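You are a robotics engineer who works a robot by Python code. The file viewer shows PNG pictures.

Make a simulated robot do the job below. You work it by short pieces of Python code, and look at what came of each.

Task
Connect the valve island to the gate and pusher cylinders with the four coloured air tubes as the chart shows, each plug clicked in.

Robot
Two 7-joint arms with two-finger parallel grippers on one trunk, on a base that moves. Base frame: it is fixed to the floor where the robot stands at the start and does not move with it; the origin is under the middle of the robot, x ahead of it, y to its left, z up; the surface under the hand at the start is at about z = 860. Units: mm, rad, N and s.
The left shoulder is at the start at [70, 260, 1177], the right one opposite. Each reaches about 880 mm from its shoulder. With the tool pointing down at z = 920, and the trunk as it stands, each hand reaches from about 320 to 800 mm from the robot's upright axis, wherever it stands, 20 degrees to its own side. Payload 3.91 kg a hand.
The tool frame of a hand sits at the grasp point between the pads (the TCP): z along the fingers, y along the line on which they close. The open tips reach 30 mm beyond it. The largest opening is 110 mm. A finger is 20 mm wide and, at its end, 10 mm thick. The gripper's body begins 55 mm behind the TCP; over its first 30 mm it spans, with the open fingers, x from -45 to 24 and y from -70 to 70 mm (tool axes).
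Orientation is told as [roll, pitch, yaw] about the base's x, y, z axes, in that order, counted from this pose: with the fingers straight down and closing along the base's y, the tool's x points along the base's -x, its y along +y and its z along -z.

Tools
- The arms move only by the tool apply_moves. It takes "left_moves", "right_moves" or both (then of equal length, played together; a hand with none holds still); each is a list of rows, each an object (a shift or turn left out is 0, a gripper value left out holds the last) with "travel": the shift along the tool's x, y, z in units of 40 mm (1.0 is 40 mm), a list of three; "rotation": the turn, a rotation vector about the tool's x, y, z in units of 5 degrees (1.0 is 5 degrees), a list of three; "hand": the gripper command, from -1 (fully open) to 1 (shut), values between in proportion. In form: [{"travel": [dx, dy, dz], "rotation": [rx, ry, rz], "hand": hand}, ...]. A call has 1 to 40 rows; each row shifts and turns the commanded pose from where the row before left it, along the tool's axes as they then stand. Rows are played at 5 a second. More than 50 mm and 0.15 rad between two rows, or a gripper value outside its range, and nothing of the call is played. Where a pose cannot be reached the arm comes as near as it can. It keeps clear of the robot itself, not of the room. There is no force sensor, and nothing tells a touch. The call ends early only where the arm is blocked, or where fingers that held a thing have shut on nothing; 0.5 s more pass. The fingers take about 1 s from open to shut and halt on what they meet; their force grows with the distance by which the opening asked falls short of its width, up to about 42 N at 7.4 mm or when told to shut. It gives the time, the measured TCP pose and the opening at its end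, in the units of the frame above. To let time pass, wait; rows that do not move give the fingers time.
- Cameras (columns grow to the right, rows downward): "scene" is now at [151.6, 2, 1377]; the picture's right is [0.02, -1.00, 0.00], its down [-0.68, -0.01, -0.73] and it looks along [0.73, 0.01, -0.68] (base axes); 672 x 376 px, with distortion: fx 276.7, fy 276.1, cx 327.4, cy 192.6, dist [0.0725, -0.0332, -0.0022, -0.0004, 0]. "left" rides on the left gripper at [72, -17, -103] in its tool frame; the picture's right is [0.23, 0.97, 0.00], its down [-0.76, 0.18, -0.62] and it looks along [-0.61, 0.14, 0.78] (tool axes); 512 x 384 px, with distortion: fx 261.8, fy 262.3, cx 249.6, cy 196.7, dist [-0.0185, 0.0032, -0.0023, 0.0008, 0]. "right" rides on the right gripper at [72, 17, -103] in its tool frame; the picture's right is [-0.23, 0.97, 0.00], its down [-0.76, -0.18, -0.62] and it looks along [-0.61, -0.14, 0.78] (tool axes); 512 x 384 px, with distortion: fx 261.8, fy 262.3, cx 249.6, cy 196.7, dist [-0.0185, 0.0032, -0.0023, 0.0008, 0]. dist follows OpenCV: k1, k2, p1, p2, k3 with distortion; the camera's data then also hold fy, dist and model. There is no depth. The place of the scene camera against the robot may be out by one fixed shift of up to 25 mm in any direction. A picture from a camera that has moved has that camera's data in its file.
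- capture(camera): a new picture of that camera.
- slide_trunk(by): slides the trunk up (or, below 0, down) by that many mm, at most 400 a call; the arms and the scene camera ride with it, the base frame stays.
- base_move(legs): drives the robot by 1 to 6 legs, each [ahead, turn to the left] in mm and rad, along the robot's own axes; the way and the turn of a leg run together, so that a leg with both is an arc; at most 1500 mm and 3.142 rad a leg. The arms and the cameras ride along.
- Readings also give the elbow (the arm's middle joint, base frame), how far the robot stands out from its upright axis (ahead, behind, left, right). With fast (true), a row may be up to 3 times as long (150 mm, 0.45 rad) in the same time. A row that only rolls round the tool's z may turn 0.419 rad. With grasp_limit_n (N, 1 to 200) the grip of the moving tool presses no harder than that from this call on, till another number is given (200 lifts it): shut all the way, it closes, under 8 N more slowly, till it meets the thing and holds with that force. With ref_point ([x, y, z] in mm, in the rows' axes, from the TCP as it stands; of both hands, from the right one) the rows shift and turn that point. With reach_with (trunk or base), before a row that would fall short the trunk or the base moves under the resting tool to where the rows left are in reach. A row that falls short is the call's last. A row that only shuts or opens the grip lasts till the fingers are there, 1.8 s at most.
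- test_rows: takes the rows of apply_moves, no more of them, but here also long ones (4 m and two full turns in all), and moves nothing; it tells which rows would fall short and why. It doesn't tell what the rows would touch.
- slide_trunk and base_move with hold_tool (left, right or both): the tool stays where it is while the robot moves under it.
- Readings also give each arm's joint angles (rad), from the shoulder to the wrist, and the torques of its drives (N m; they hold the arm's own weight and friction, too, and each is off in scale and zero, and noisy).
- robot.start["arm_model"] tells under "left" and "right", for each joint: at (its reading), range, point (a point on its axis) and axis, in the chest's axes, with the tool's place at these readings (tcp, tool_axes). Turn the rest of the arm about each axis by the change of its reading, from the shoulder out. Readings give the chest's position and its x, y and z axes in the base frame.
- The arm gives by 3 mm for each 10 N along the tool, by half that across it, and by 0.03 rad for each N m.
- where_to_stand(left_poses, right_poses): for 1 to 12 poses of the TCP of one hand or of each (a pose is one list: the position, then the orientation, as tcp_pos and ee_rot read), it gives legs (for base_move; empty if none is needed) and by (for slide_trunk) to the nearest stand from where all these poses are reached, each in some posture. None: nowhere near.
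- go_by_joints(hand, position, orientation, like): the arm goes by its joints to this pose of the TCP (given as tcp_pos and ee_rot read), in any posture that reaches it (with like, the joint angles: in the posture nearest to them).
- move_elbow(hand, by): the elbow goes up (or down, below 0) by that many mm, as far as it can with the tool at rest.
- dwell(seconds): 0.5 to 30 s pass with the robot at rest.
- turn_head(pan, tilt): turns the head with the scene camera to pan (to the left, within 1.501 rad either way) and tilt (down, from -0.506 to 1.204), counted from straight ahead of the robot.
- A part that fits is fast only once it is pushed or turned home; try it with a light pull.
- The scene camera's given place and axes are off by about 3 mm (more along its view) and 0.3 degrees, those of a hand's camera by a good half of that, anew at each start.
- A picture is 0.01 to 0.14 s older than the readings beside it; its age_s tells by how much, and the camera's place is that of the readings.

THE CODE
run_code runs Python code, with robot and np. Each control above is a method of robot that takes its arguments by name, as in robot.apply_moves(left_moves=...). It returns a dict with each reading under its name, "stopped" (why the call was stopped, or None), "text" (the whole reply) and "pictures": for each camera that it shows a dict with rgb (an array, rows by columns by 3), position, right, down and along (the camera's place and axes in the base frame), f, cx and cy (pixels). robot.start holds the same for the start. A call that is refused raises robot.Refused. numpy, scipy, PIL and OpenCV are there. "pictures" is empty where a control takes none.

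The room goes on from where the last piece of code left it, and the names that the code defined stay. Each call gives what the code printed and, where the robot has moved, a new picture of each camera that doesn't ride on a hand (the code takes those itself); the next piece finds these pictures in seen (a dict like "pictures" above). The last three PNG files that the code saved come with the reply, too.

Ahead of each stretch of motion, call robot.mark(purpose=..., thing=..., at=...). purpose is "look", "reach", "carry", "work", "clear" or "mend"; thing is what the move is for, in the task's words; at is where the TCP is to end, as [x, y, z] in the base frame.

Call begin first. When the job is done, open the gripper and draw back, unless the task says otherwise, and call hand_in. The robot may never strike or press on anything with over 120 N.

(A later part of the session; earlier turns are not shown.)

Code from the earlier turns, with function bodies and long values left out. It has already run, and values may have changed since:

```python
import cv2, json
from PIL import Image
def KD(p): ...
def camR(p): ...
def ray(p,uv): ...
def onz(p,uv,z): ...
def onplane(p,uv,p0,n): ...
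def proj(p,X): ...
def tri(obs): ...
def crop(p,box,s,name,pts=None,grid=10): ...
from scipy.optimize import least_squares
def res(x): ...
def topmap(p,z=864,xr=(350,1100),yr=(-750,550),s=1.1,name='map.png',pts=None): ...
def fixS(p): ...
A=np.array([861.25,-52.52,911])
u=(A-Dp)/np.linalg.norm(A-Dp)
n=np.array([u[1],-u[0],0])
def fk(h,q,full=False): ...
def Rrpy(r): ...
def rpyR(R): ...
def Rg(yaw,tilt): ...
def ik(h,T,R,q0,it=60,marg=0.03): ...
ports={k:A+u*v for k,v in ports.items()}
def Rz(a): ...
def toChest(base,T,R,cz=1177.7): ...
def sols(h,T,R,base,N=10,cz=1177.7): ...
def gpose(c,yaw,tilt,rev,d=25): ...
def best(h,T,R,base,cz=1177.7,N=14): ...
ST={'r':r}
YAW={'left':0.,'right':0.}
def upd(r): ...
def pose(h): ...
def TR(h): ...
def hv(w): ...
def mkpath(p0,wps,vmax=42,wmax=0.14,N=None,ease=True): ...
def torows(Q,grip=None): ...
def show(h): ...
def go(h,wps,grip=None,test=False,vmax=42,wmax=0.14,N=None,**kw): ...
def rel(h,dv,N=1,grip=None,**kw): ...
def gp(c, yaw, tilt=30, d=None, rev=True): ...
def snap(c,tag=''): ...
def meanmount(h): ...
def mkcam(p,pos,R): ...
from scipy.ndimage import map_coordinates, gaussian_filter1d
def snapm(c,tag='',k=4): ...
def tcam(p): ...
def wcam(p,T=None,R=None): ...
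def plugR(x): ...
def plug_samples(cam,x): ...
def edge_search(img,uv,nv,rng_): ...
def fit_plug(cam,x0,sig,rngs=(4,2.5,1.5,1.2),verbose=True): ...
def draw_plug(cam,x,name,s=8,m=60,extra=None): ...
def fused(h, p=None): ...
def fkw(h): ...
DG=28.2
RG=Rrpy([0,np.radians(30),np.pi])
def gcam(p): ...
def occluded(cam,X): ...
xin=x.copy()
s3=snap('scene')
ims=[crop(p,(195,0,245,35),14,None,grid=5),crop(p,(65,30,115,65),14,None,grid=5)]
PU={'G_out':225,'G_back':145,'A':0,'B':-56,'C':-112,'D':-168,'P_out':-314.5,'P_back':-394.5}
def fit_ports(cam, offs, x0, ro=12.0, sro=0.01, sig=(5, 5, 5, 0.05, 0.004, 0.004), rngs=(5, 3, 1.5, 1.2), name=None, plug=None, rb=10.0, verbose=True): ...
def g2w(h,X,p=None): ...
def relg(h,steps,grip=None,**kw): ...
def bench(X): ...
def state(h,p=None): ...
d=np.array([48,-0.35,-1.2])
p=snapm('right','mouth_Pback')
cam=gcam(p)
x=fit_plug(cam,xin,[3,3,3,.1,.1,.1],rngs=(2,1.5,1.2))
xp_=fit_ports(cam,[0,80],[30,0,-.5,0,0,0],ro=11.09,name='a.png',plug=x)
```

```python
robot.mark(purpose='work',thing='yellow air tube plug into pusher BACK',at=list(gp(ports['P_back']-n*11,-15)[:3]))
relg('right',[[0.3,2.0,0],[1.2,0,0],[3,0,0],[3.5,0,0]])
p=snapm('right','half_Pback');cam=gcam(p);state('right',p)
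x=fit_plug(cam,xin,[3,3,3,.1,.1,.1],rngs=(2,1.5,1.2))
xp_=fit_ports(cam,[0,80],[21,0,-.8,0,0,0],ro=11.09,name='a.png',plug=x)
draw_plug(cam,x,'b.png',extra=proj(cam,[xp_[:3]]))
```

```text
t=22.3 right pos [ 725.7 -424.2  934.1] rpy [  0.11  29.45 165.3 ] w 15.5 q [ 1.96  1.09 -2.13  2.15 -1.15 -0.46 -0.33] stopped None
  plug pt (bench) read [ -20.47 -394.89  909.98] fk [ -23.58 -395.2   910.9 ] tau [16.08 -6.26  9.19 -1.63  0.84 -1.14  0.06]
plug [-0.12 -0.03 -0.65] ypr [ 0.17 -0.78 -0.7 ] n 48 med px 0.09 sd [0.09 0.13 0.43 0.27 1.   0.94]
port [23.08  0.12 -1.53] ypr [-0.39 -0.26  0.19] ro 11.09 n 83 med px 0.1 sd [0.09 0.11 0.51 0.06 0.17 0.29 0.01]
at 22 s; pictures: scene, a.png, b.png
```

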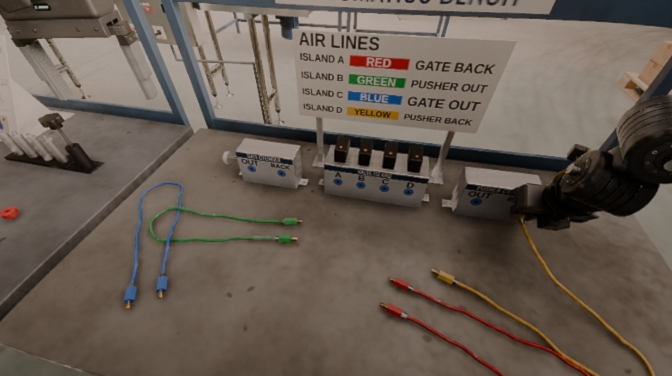

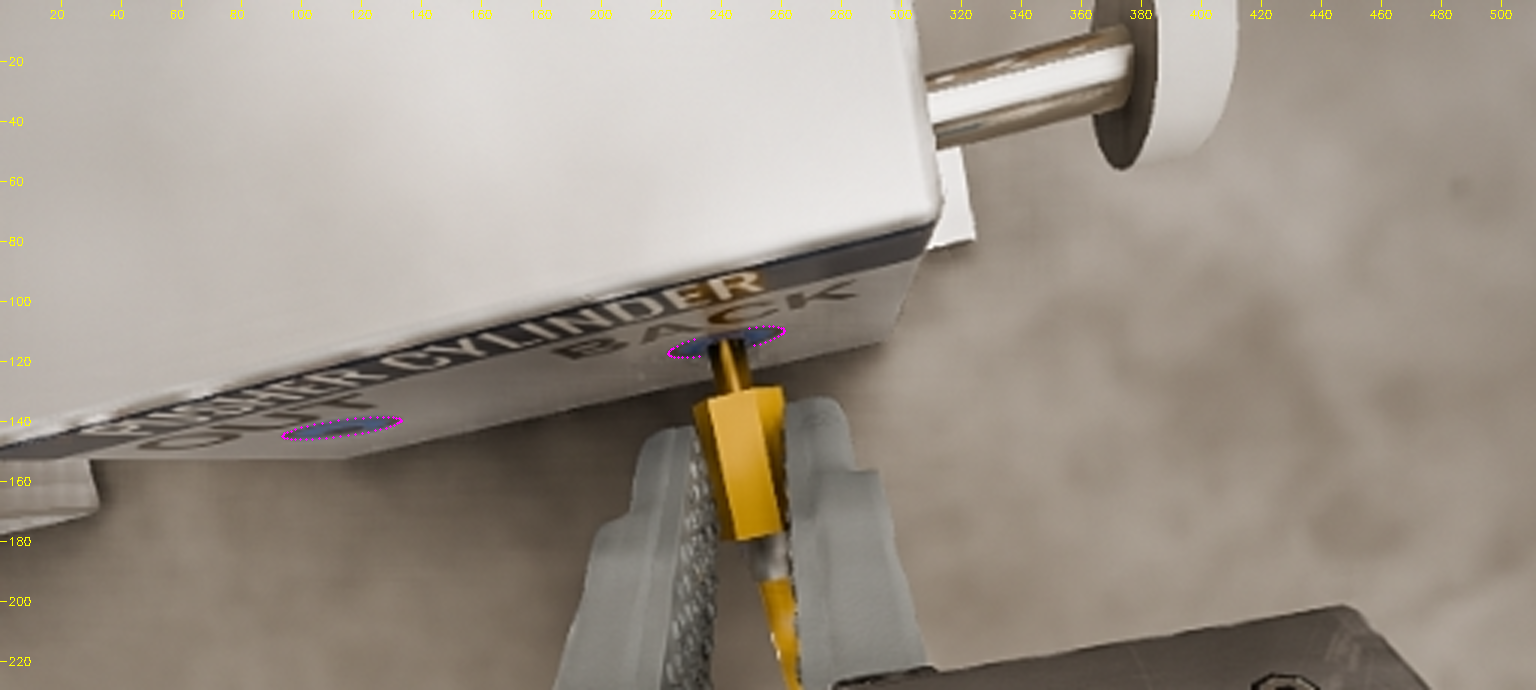

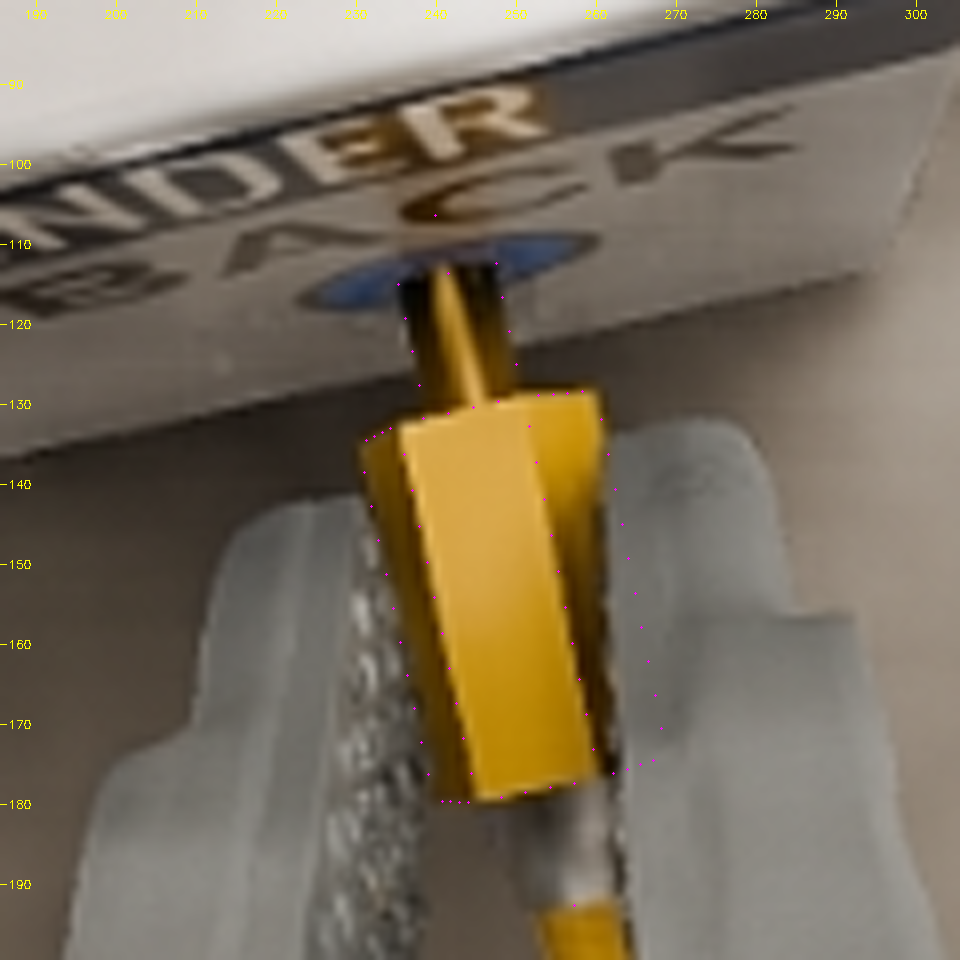

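```python
def force(h,tau0):
    r=ST['r'];t,R,pts,axs=fk(h,r[h+'_joint angles'],True);c=t+R[:,2]*DG
    J=np.cross(axs,c-pts);w=1/np.array([.8,.8,.6,.6,.15,.15,.1])
    F=np.linalg.lstsq(J*w[:,None],(np.array(r[h+'_joint torques'])-tau0)*w,rcond=None)[0]
    return RG@R.T@F
tau0=np.array([14.68,-4.66,7.27,-0.32,0.41,-0.69,-0.01]);print('F',force('right',tau0))
relg('right',[[2,0,-.2],[2,0,-.1],[2,0,0]]);print('F',force('right',tau0))
p=snapm('right','half2_Pback');cam=gcam(p);state('right',p)
x=fit_plug(cam,xin,[3,3,3,.1,.1,.1],rngs=(2,1.5,1.2))
xp_=fit_ports(cam,[0,80],[19,0,-.8,0,0,0],ro=11.09,name='a.png',plug=x)
draw_plug(cam,x,'b.png',extra=proj(cam,[xp_[:3]]))
```

```text
F [0. 0. 0.]
t=23.5 right pos [ 730.7 -426.4  935.2] rpy [  0.23  29.51 164.95] w 15.5 q [ 1.95  1.09 -2.12  2.13 -1.14 -0.45 -0.34] stopped None
F [0.01 0.   0.  ]
  plug pt (bench) read [ -15.5  -394.55  910.13] fk [ -18.71 -394.75  910.01] tau [17.28 -5.67  8.94 -1.98  1.18 -2.02  0.01]
plug [ 0.1   0.07 -0.27] ypr [-0.5  -3.19  0.43] n 48 med px 0.12 sd [0.14 0.14 0.48 0.35 1.47 1.  ]
port [18.35 -0.1  -1.02] ypr [-0.01 -0.45  0.08] ro 11.09 n 80 med px 0.1 sd [0.07 0.11 0.47 0.04 0.19 0.23 0.01]
at 24 s; pictures: scene, a.png, b.png
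```

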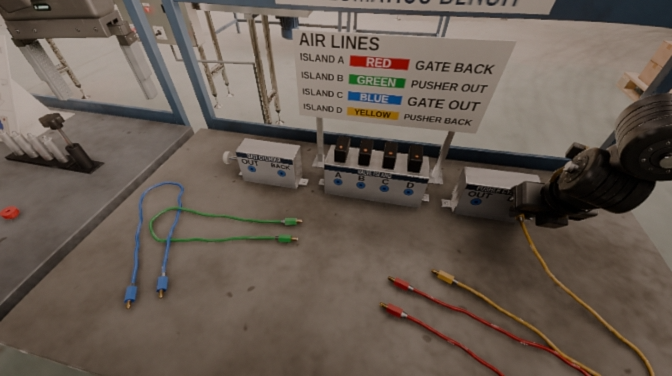

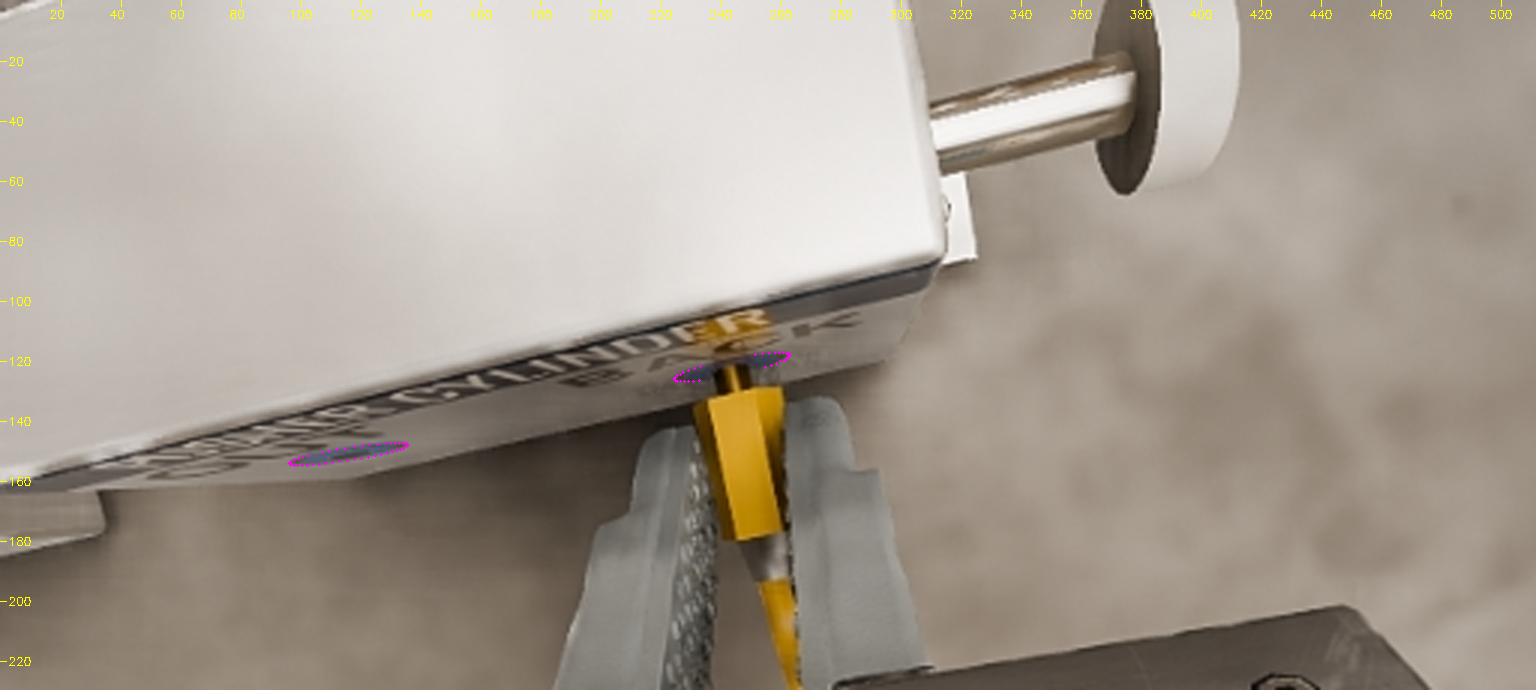

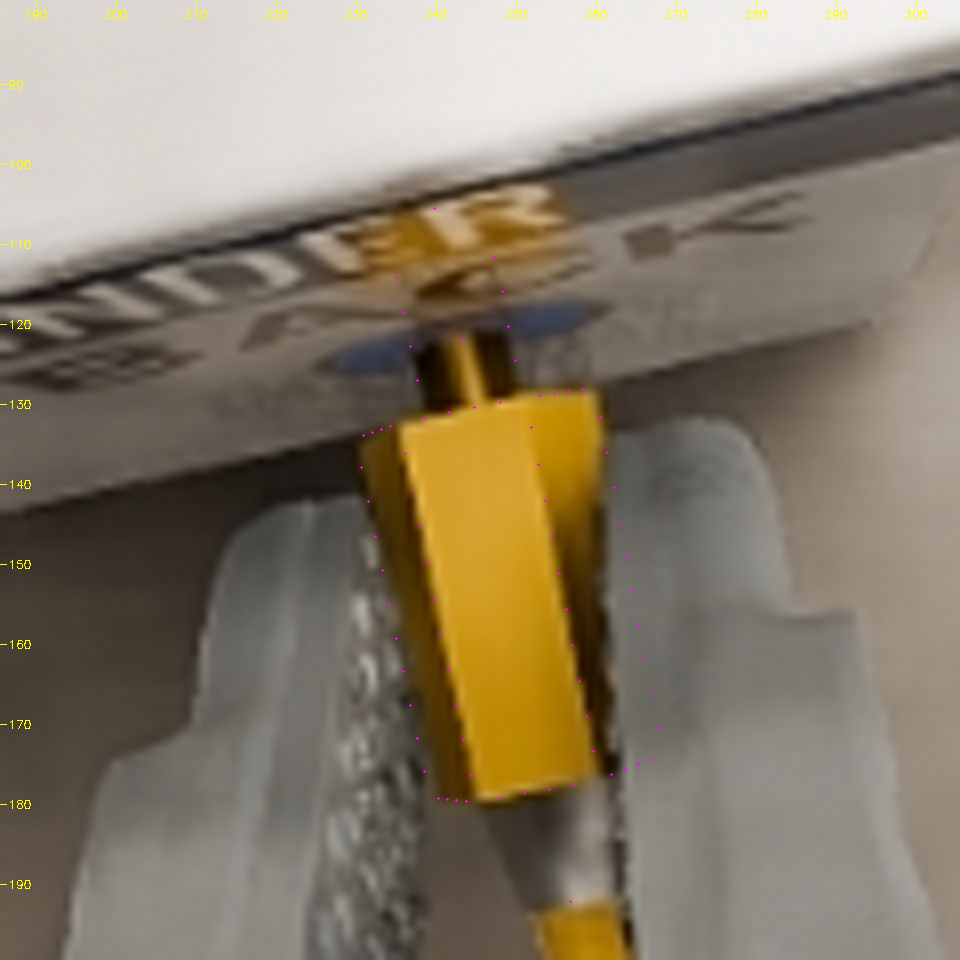

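```python
_force=force
def force(h,tau0): return _force(h,tau0)*1000
print('F',force('right',tau0))
relg('right',[[3,0,-.2],[3,0,-.2],[3,0,-.1]]);print('F',force('right',tau0))
p=snapm('right','home_Pback');cam=gcam(p);state('right',p)
x=fit_plug(cam,xin,[3,3,3,.1,.1,.1],rngs=(2,1.5,1.2))
xp_=fit_ports(cam,[0,80],[14,0,-.8,0,0,0],ro=11.09,name='a.png',plug=x)
draw_plug(cam,x,'b.png',extra=proj(cam,[xp_[:3]]))
```

```text
F [6.77 0.69 1.36]
t=24.5 right pos [ 735.1 -426.8  934.6] rpy [  0.29  29.28 165.07] w 15.5 q [ 1.94  1.08 -2.12  2.1  -1.13 -0.44 -0.36] stopped None
F [11.84  0.15  2.1 ]
  plug pt (bench) read [ -11.56 -395.11  910.58] fk [ -11.36 -394.99  909.56] tau [18.61 -6.64 10.63 -4.34  1.49 -2.93  0.07]
plug [ 0.08 -0.44  0.82] ypr [-0.12 -2.08 -2.55] n 45 med px 0.1 sd [0.11 0.16 0.51 0.32 1.27 1.07]
port [12.86  0.06 -1.2 ] ypr [ 0.03 -0.7   0.09] ro 11.09 n 57 med px 0.19 sd [0.11 0.22 0.6  0.07 0.25 0.25 0.01]
at 25 s; pictures: scene, a.png, b.png
```

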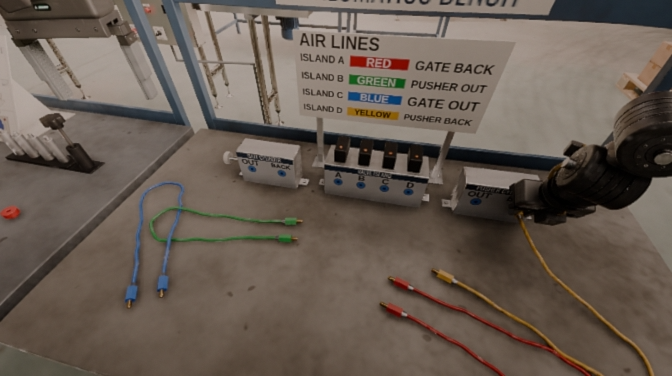

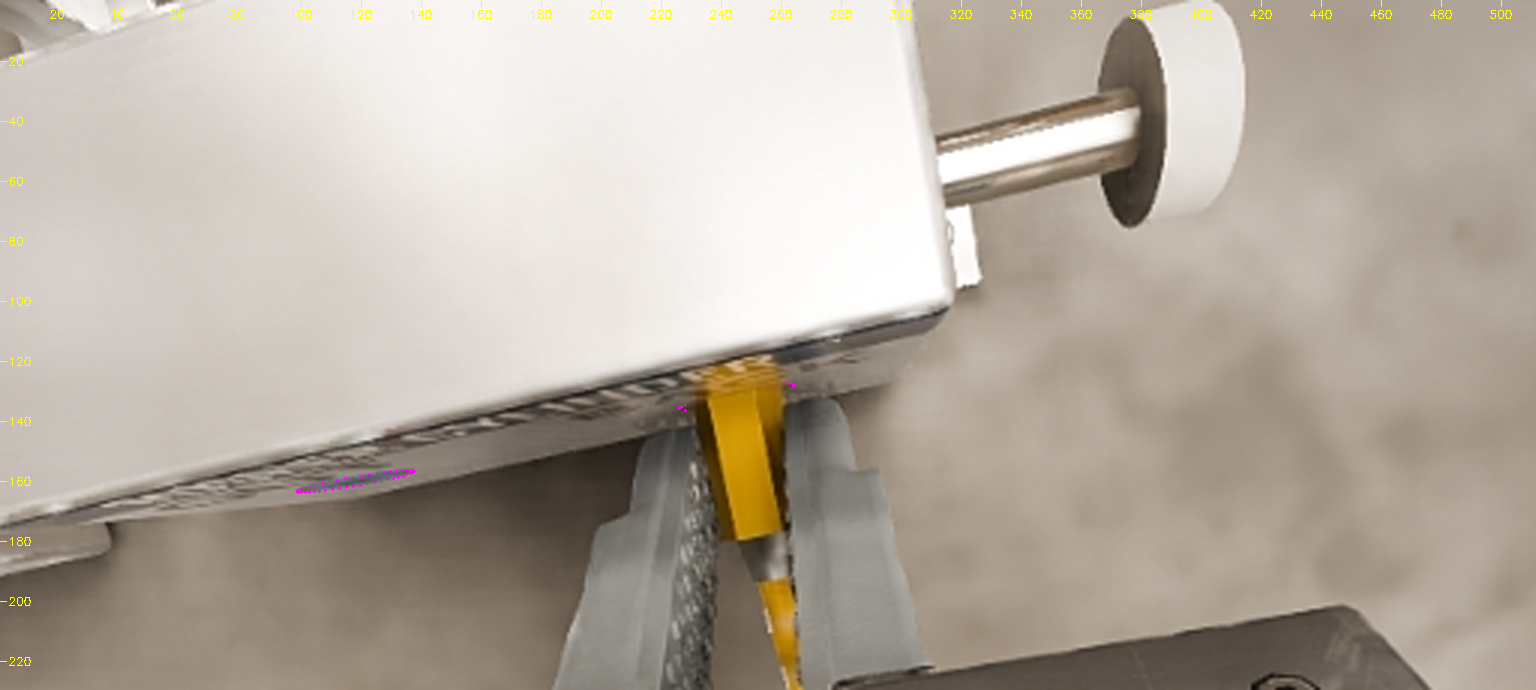

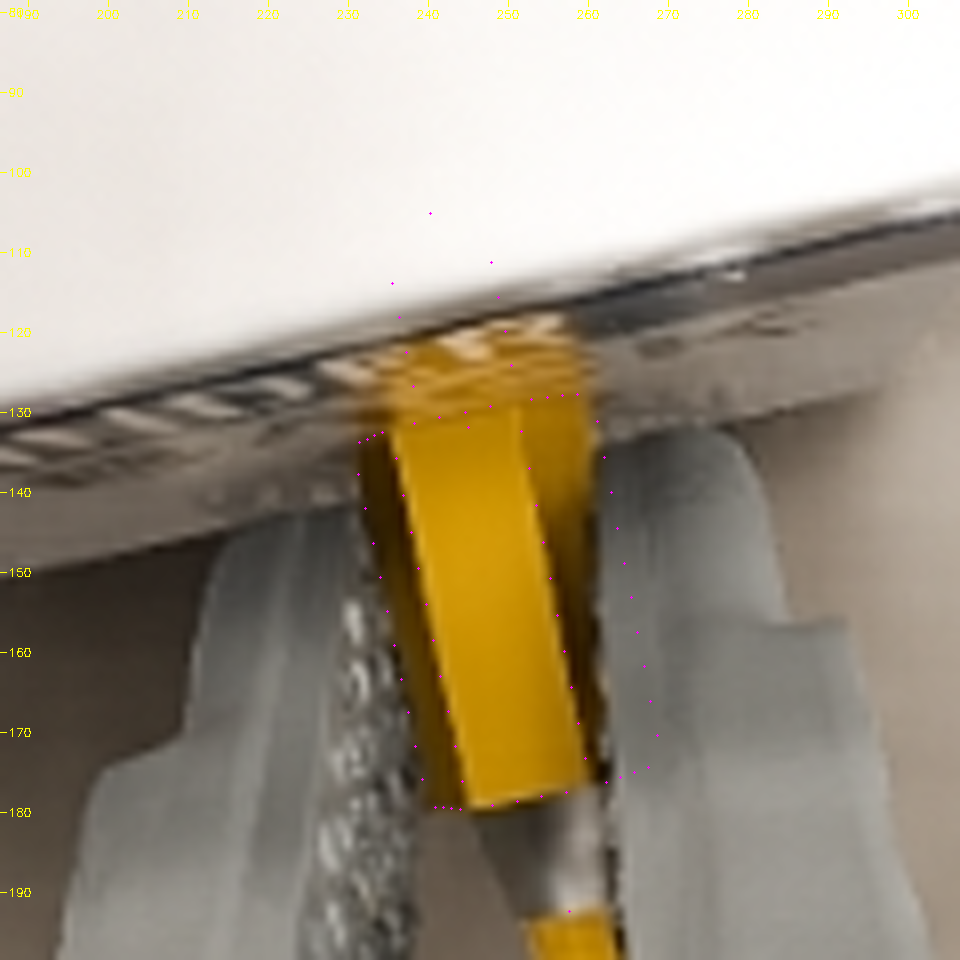

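```python
relg('right',[[2,0,-.1],[2,0,-.1]]);print('F',force('right',tau0))
p=snapm('right','home2_Pback');cam=gcam(p);state('right',p)
xp_=fit_ports(cam,[0,80],[13,0,-.8,0,-.015,0],ro=11.09,plug=xin)
i1=crop(p,(205,100,285,200),8,None)
relg('right',[[-6,0,.5],[-5,0,.3],[-3,0,.2],[-2,0,0]]);print('F',force('right',tau0))
p=snapm('right','pull_Pback');cam=gcam(p);state('right',p)
xp_=fit_ports(cam,[0,80],[14,0,-.8,0,.01,0],ro=11.09,plug=xin)
Image.fromarray(np.hstack([i1,crop(p,(205,100,285,200),8,None)])).save('a.png')
```

```text
t=25.2 right pos [ 735.3 -426.8  934.8] rpy [  0.23  28.99 165.13] w 15.5 q [ 1.94  1.08 -2.11  2.09 -1.13 -0.43 -0.36] stopped None
F [20.59  1.48 -0.66]
  plug pt (bench) read [ -10.53 -394.16  910.14] fk [ -10.39 -395.05  908.85] tau [19.68 -7.03 11.91 -6.79  2.46 -4.04 -0.01]
port [13.3   0.83 -3.4 ] ypr [ 0.26 -1.4   0.4 ] ro 11.09 n 63 med px 0.24 sd [0.18 0.28 1.16 0.09 0.25 0.59 0.01]
t=26.2 right pos [ 735.3 -426.7  935. ] rpy [  0.29  30.54 164.78] w 15.5 q [ 1.94  1.09 -2.11  2.13 -1.14 -0.48 -0.33] stopped None
F [-9.79  2.31  0.61]
  plug pt (bench) read [ -10.35 -394.26  909.63] fk [ -14.53 -395.09  912.67] tau [12.01 -4.99  6.74  2.56  0.24  1.22 -0.09]
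port [12.78 -0.1  -0.87] ypr [ 0.17  0.51 -0.02] ro 11.09 n 63 med px 0.14 sd [0.08 0.13 0.48 0.05 0.17 0.22 0.01]
at 26 s; pictures: scene, a.png
```

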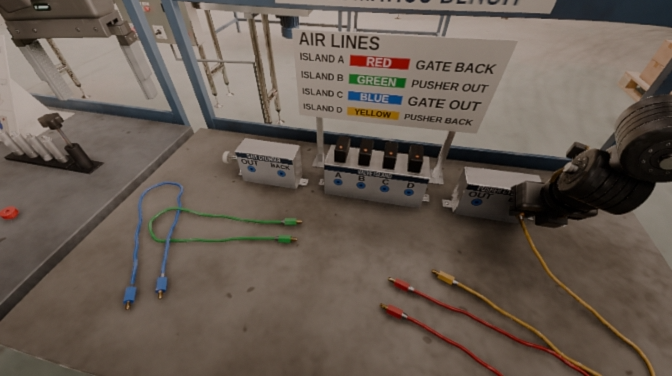

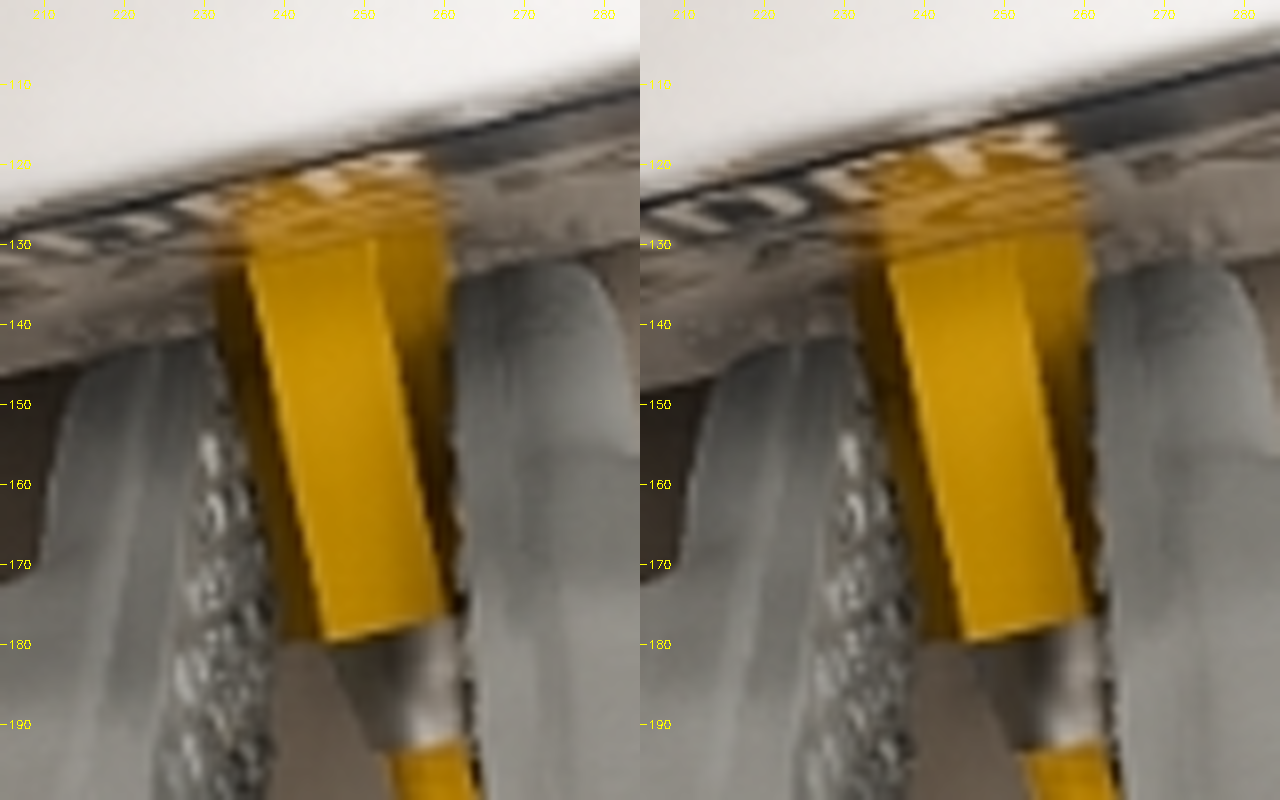

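```python
robot.mark(purpose='clear',thing='yellow air tube plug in pusher BACK',at=list(pose('right')[:3]))
def release(h,back=5,w=44):
    rows=[{'travel':[float(v) for v in RG.T@[back,0,0]/40]},{'hand':hv(w)}]
    r=upd(robot.apply_moves(**{h+'_moves':rows}));show(h)
release('right')
p=snapm('right','rel_Pback');crop(p,(150,60,350,230),5,'a.png')
s4=snap('scene')
def colmask(rgb,col):
    h=cv2.cvtColor(np.ascontiguousarray(rgb),cv2.COLOR_RGB2HSV).astype(float);H,S_=h[...,0]*2,h[...,1]/255
    c={'red':3,'yellow':36,'green':130,'blue':212}[col];d=np.abs((H-c+180)%360-180)
    return ((d<{'red':14,'yellow':12,'green':35,'blue':25}[col])&(S_>{'red':.5,'yellow':.4,'green':.3,'blue':.3}[col])&(h[...,2]>45)).astype(np.float32)
def find_plug(cam,col,c0,yaw0,dr=14,dy=16):
    m=cv2.GaussianBlur(colmask(cam['rgb'],col),(0,0),.7)
    ins=np.array([[a,b,min(7.5,(8.66-abs(b))*1.73)*.6] for a in np.linspace(-11,11,6) for b in (-6.5,-3,0,3,6.5)])
    out=np.array([[a,b,0] for a in np.linspace(-12,12,6) for b in (-13,13)]+[[a,b,0] for a in (-19,19) for b in (-8,8,-10,10)])
    best=(-1e9,None);G=np.array([[a,b,0] for a in np.arange(-dr,dr+.1,1) for b in np.arange(-dr,dr+.1,1)])+c0
    for yw in np.arange(yaw0-dy,yaw0+dy+.1,2):
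        R=Rz(np.radians(yw));v=0
        for Q,sg in ((ins,1),(out,-1)):
            uv=proj(cam,(G[:,None,:]+(Q@R.T)[None]).reshape(-1,3));v=v+sg*map_coordinates(m,[uv[:,1],uv[:,0]],order=1).reshape(len(G),-1).mean(1)
        if v.max()>best[0]: best=(v.max(),np.r_[G[v>v.max()-.01].mean(0),np.radians(yw),0,0])
    print('coarse',round(float(best[0]),2),best[1][:3],np.degrees(best[1][3]));return best[1]
x=find_plug(s4,'yellow',[624,-247,867.5],57);x=fit_plug(s4,x,[3,3,.5,.1,.01,.01],rngs=(1.2,1));draw_plug(s4,x,'b.png',s=14,m=30)
c=x[:3];yaw=np.degrees(x[3]);P=ports['P_back']
wps=[gp(P-n*35+[0,0,45],-15),gp(c+[15,-40,95],yaw-20),gp(c+[0,0,50],yaw)]
go('right',wps+[gp(c,yaw),gp(c+[30,0,60],yaw-15),gp(ports['D']-n*60,-15),gp(ports['D']-n*5,-15)],test=True)
```

```text
t=27.1 right pos [ 735.2 -427.3  934.4] rpy [  0.11  29.79 165.13] w 44.5 q [ 1.94  1.09 -2.11  2.12 -1.14 -0.46 -0.36] stopped None
coarse 0.77 [ 621.67 -240.5   867.5 ] 43.0
plug [ 621.7  -243.12  867.57] ypr [46.44 -0.03  0.45] n 27 med px 0.39 sd [0.52 0.42 0.5  2.1  0.57 0.8 ]
21 rows: right hand would fall short: row 5, 6, 7 (row 5: joint 3, 4 at its end (1 is at the shoulder); short by 16.0 mm and 0.07 rad; another posture of the arm reaches the last pose; with reach_with the robot looks for a place from which the rows are in reach)
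at 27 s; pictures: scene, a.png, b.png
```

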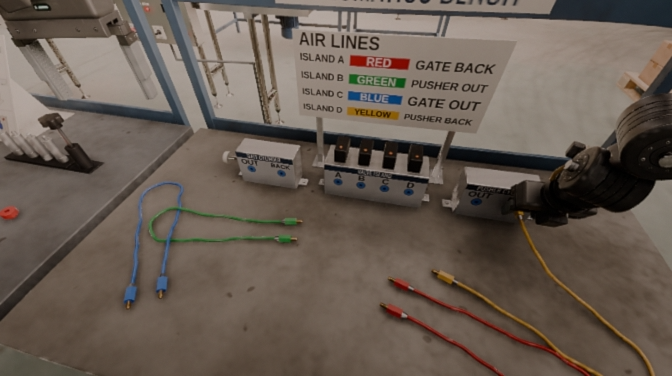

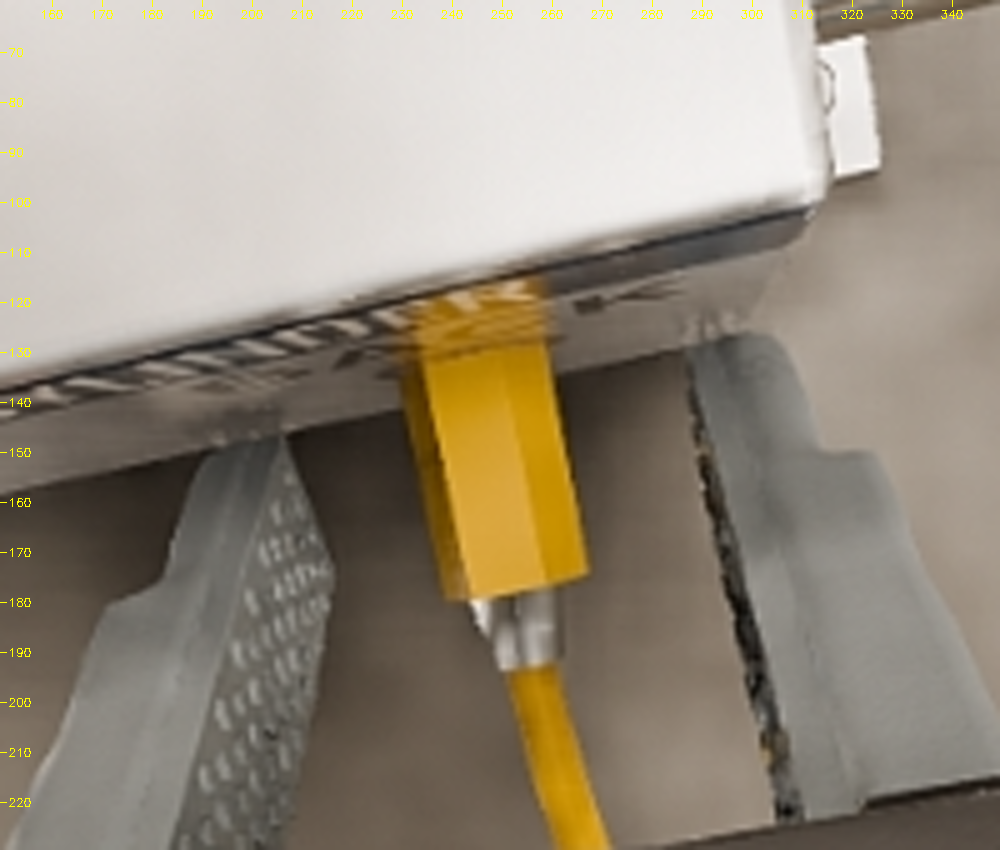

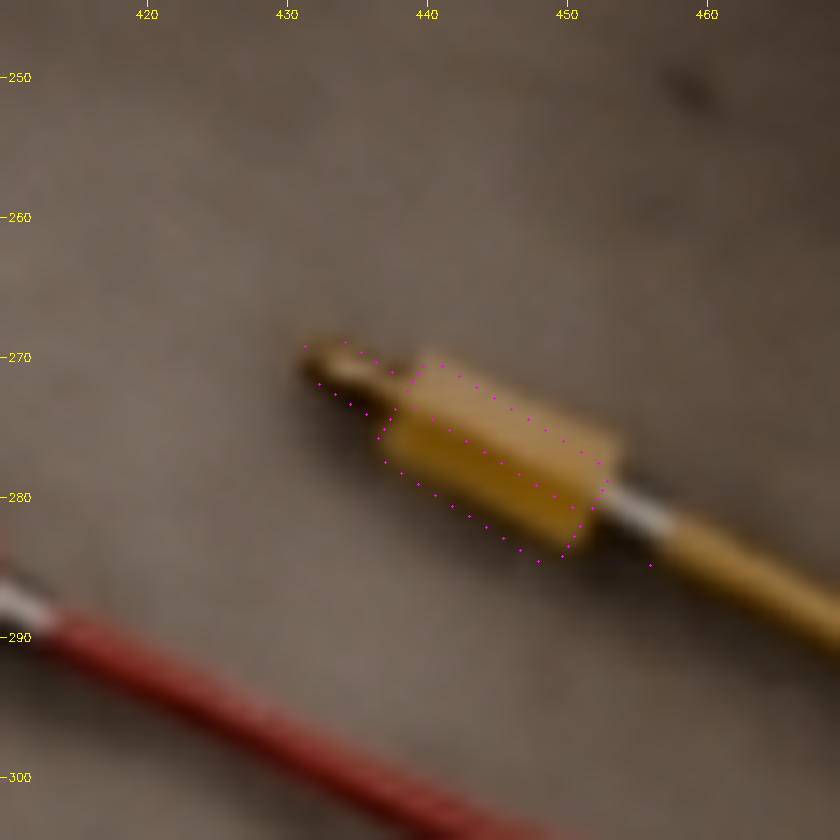

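```python
def man(cam,tip,fer,z=867.5):
    a=onz(cam,tip,z);b=onz(cam,fer,z);d=a-b;c=b+d*(22.4/49.4);yaw=np.degrees(np.arctan2(d[1],d[0]));print('man',c,round(yaw,1),round(np.linalg.norm(d),1));return c,yaw
c,yaw=man(s4,(430.8,269.9),(457.5,282.7))
hd=np.array([np.cos(np.radians(yaw)),np.sin(np.radians(yaw)),0])
wps=[gp(P-n*28+[0,0,38],-15),gp([690,-290,945],22),gp(c+hd*8+[0,0,42],yaw)]
t=go('right',wps+[gp(c,yaw),gp(c+[40,0,55],yaw-15),gp(ports['D']-n*60,-15),gp(ports['D']-n*5,-15)],test=True)
```

```text
man [ 623.32 -244.97  867.5 ] 55.8 50.5
23 rows: every row is in reach
at 27 s; pictures: scene
```

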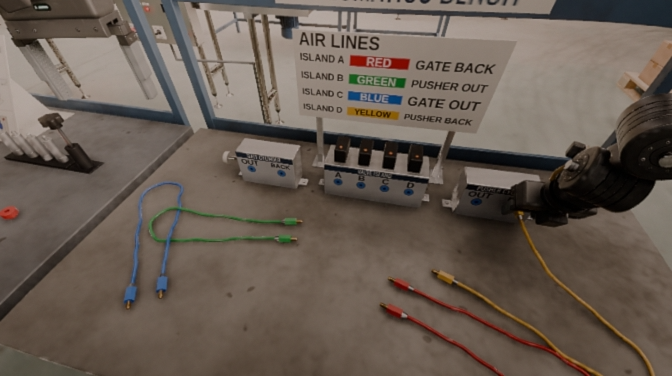

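```python
robot.mark(purpose='reach',thing='yellow air tube, second plug',at=list(gp(c,yaw)[:3]))
go('right',wps,grip=44,vmax=36)
def look_plug(h,col,c,yaw,tag,name='a.png',sig=(4,4,1.2,.2,.03,.3)):
    p=snapm(h,tag);p['T'],p['R']=fused(h,p);cam=wcam(p)
    x0=find_plug(cam,col,c,yaw,dr=8,dy=12)
    x=fit_plug(cam,x0,sig,rngs=(2.5,2,1.5,1.2));im=draw_plug(cam,x,None,s=6,m=64)
    Image.fromarray(np.hstack([crop(p,(0,0,512,384),2,None,grid=40),im])).save(name);return p,x
p,x=look_plug('right','yellow',c,yaw,'pre_ynear')
```

```text
t=30.0 right pos [ 621.1 -246.9  934.5] rpy [  0.06  30.19 235.84] w 44.5 q [ 1.83  1.09 -1.99  2.48 -0.86 -0.25 -1.27] stopped None
coarse 1.0 [ 627.44 -245.65  867.5 ] 53.77242638277188
plug [ 626.88 -246.03  866.34] ypr [54.56  0.24 -0.56] n 71 med px 0.11 sd [0.08 0.08 0.58 0.27 1.07 0.54]
at 30 s; pictures: scene, a.png
```

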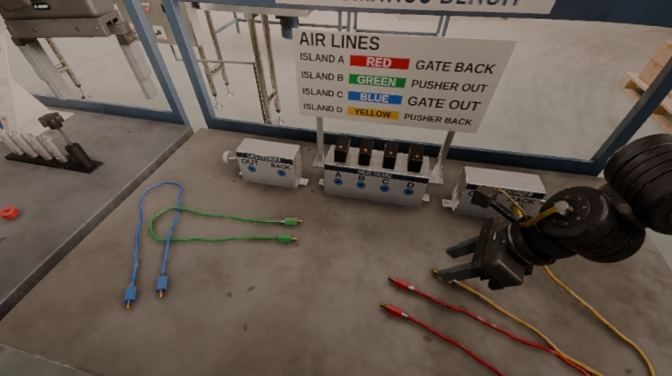

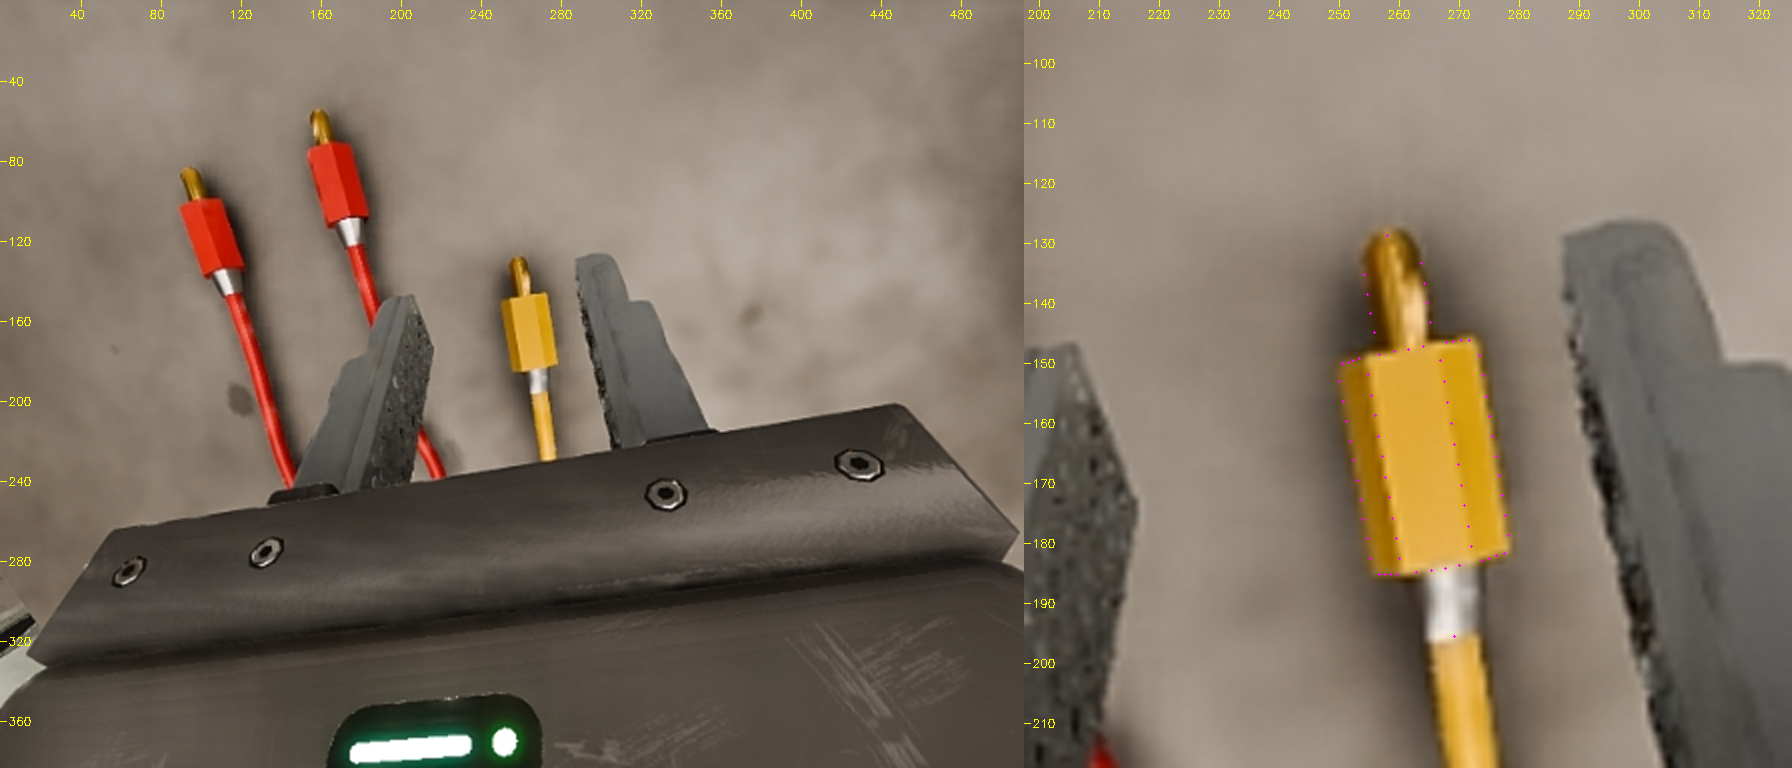

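```python
ports={k:A+u*v+n*2.4+[0,0,-1.3] for k,v in PU.items()}
def grasp(h,p,x,tag,dz=0.0,w=44):
    e=rpyR(p['R']);e[2]+=2*np.pi*np.round((YAW[h]-e[2])/(2*np.pi))
    g=gp(x[:3]+[0,0,dz],np.degrees(x[3]));g[5]+=2*np.pi*np.round((YAW[h]-g[5])/(2*np.pi))
    Q=mkpath(np.r_[p['T'],e],[g],vmax=22);r=upd(robot.apply_moves(**{h+'_moves':torows(Q,w)}));YAW[h]=g[5];show(h)
    q=snapm(h,'at_'+tag);xg=fit_plug(gcam(q),[0,0,0,0,0,x[5]],[3,3,2,.1,.02,.1]);state(h,q)
    if r['stopped'] or abs(xg[0])>2 or abs(xg[1])>3 or abs(xg[2])>2 or abs(xg[3])>.06:
        draw_plug(gcam(q),xg,'a.png');return None
    rel(h,[0,0,0],grip=0)
    q=snapm(h,'grip_'+tag);xi=fit_plug(gcam(q),[xg[0],0,xg[2],0,0,xg[5]],[3,3,.5,.1,.02,.2],rngs=(2,1.5,1.2));draw_plug(gcam(q),xi,'a.png',s=5)
    return xi
def mouth(h,port,others,xin,d0=36,tag=''):
    p=snapm(h,'mouth_'+port);cam=gcam(p);state(h,p)
    x=fit_plug(cam,xin,[3,3,.5,.1,.05,.1],rngs=(2,1.5,1.2))
    xp=fit_ports(cam,[0]+[PU[k]-PU[port] for k in others],[d0,0,-.5,0,0,0],ro=11.09,name='b.png',plug=x)
    draw_plug(cam,x,'c.png',s=6,extra=proj(cam,[xp[:3]]));return p,x,xp
robot.mark(purpose='reach',thing='yellow air tube, second plug',at=list(gp(x[:3],54.6)[:3]))
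xin=grasp('right',p,x,'ynear',dz=0.5)
if xin is not None and ST['r']['right_grip_width']>12:
    c=x[:3];P=ports['D']
    wps=[gp(c+[25,8,40],46),gp(P-n*95+[0,0,12],0),gp(P-n*36,-15)]
    t=go('right',wps,test=True)
    if 'every row is in reach' in t['text']:
        robot.mark(purpose='carry',thing='yellow air tube plug to island D',at=list(gp(P-n*13,-15)[:3]))
        go('right',wps,vmax=34)
        p,x,xp_=mouth('right','D',['C','B'],xin)
```

```text
t=31.3 right pos [ 616.6 -258.5  891.7] rpy [ -0.11  30.08 234.35] w 44.5 q [ 1.69  1.13 -2.01  2.43 -0.78 -0.35 -1.4 ] stopped None
plug [ 1.22  0.68 -0.3 ] ypr [-0.13  0.19 -0.62] n 72 med px 0.1 sd [0.06 0.06 0.35 0.21 0.72 0.41]
  plug pt (bench) read [-178.12 -249.17  866.84] fk [-178.78 -250.39  868.11] tau [12.81 -1.59  6.8   1.11  1.17 -0.24 -0.01]
t=32.1 right pos [ 616.6 -259.3  891.8] rpy [  0.11  30.14 234.41] w 15.5 q [ 1.69  1.12 -2.01  2.43 -0.78 -0.35 -1.4 ] stopped None
plug [ 1.01  0.03 -0.01] ypr [-0.28 -0.4   0.52] n 48 med px 0.08 sd [0.08 0.11 0.37 0.26 0.82 0.79]
10 rows: every row is in reach
t=34.8 right pos [ 773.4 -200.8  932.2] rpy [  0.29  29.97 165.24] w 15.5 q [ 1.92  0.36 -2.14  2.03 -1.21 -0.39  0.33] stopped None
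  plug pt (bench) read [ -32.89 -166.03  908.33] fk [ -35.14 -166.88  908.95] tau [20.47 -0.47  6.42 -1.37 -0.5  -0.59  0.  ]
plug [ 1.   -0.04 -0.1 ] ypr [ 0.07 -0.68 -0.07] n 48 med px 0.08 sd [0.09 0.11 0.34 0.29 0.98 0.83]
port [35.7  -2.77  0.92] ypr [-0.2  -0.15  0.2 ] ro 11.08 n 143 med px 0.09 sd [0.09 0.07 0.33 0.04 0.11 0.16 0.01]
at 35 s; pictures: scene, a.png, b.png, c.png
```

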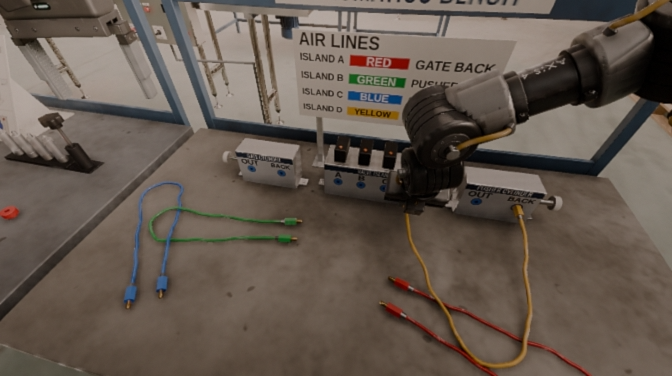

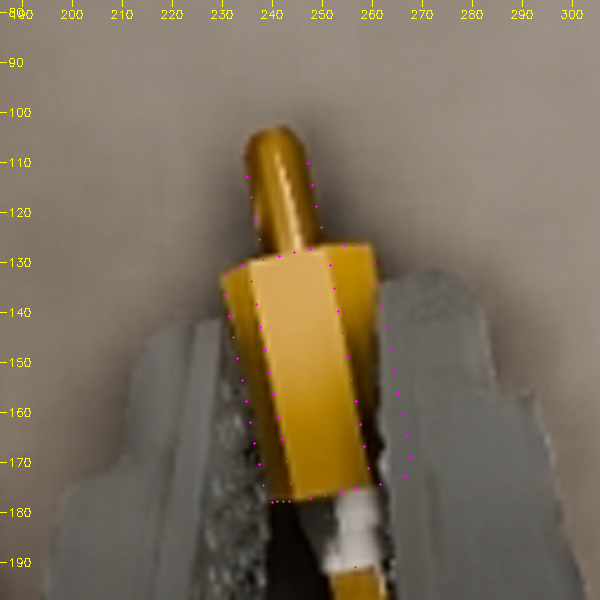

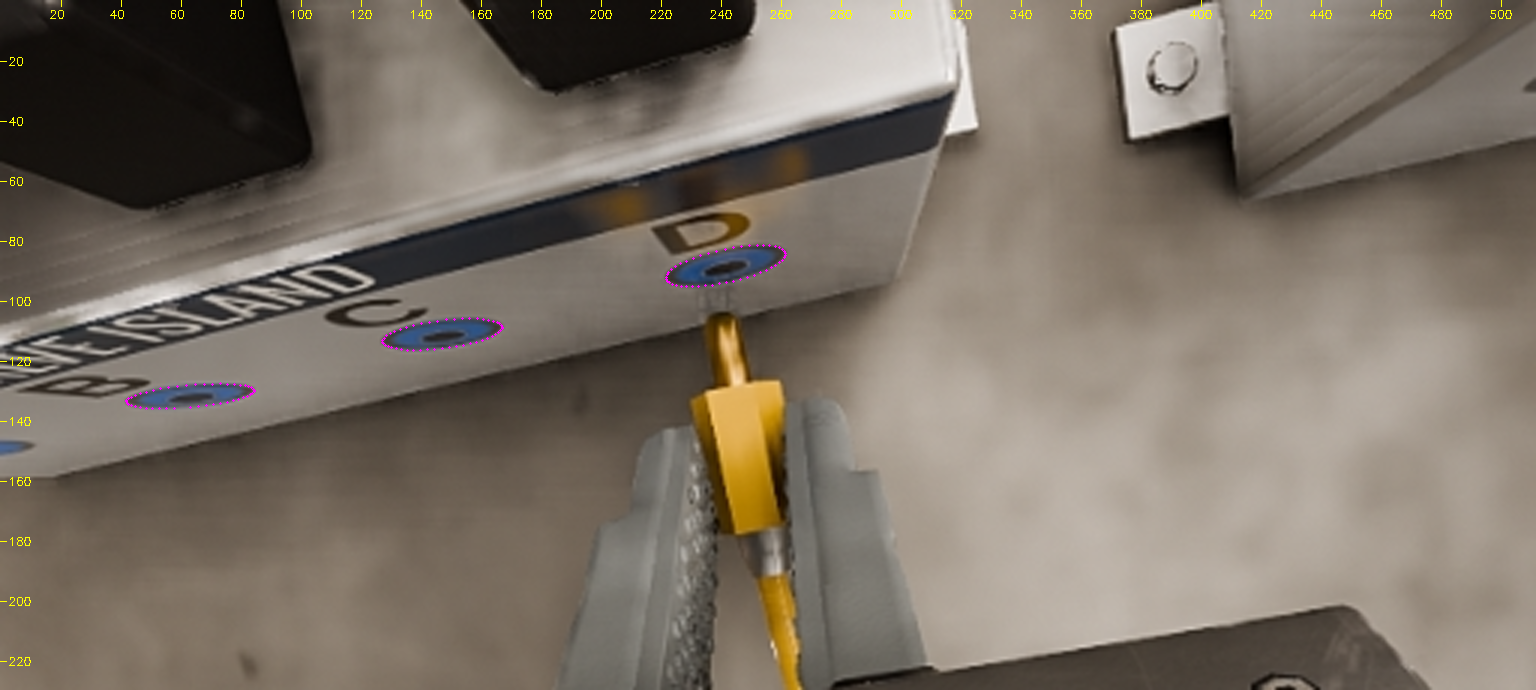

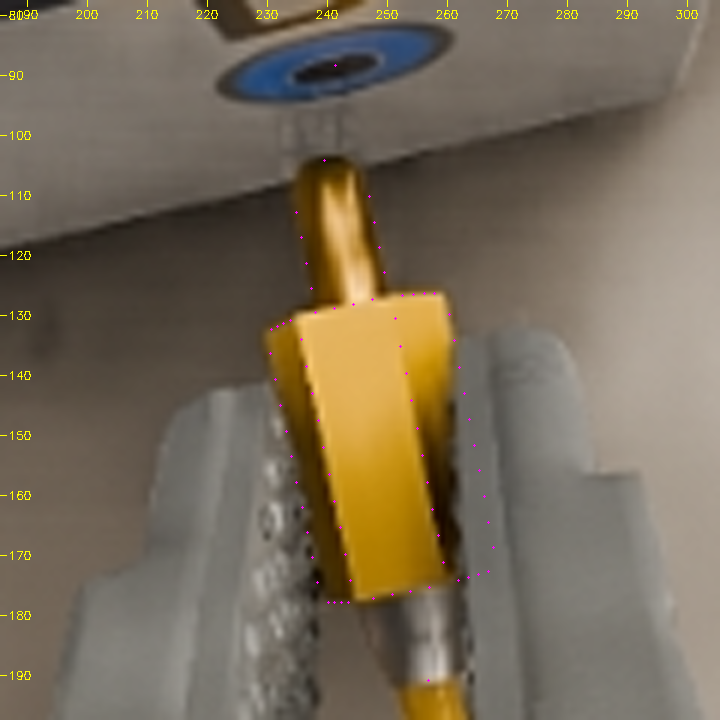

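```python
p,x,xp_=mouth('right','D',['C','B'],xin)
robot.mark(purpose='work',thing='yellow air tube plug into island D',at=list(gp(P-n*13,-15)[:3]))
def lineup(h,x,xp,gap=1.8,dzb=-0.2):
    d=xp[:3]-x[:3]-[27+gap,0,-dzb];rot=np.array([0,0,np.degrees(xp[3]-x[3])]) if abs(xp[3]-x[3])>.015 else np.zeros(3)
    relg(h,[np.r_[d*[.5,.8,.8],rot],d*[.5,.2,.2]])
lineup('right',x,xp_)
p,x,xp_=mouth('right','D',['C','B'],xin,d0=30)
```

```text
plug pt (bench) read [ -32.86 -166.03  908.3 ] fk [ -35.14 -166.88  908.95] tau [20.47 -0.47  6.42 -1.37 -0.5  -0.59  0.  ]
plug [ 1.   -0.04 -0.09] ypr [ 0.05 -0.74 -0.04] n 48 med px 0.08 sd [0.09 0.11 0.34 0.29 0.98 0.83]
port [35.69 -2.78  0.95] ypr [-0.2  -0.15  0.18] ro 11.08 n 143 med px 0.09 sd [0.09 0.07 0.33 0.04 0.11 0.16 0.01]
t=35.5 right pos [ 779.8 -205.4  932.5] rpy [  0.29  29.97 165.18] w 15.5 q [ 1.92  0.37 -2.14  2.02 -1.2  -0.39  0.3 ] stopped None
  plug pt (bench) read [ -25.13 -168.81  908.49] fk [ -28.71 -169.38  910.21] tau [20.61 -0.25  6.85 -1.42 -0.23 -0.73 -0.02]
plug [ 0.97 -0.04 -0.02] ypr [ 0.21 -0.28  0.03] n 47 med px 0.08 sd [0.09 0.11 0.35 0.29 1.01 0.82]
port [28.65  0.29  0.33] ypr [-0.19 -0.07  0.06] ro 11.09 n 132 med px 0.09 sd [0.08 0.08 0.34 0.04 0.12 0.15 0.01]
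at 36 s; pictures: scene, b.png, c.png
```

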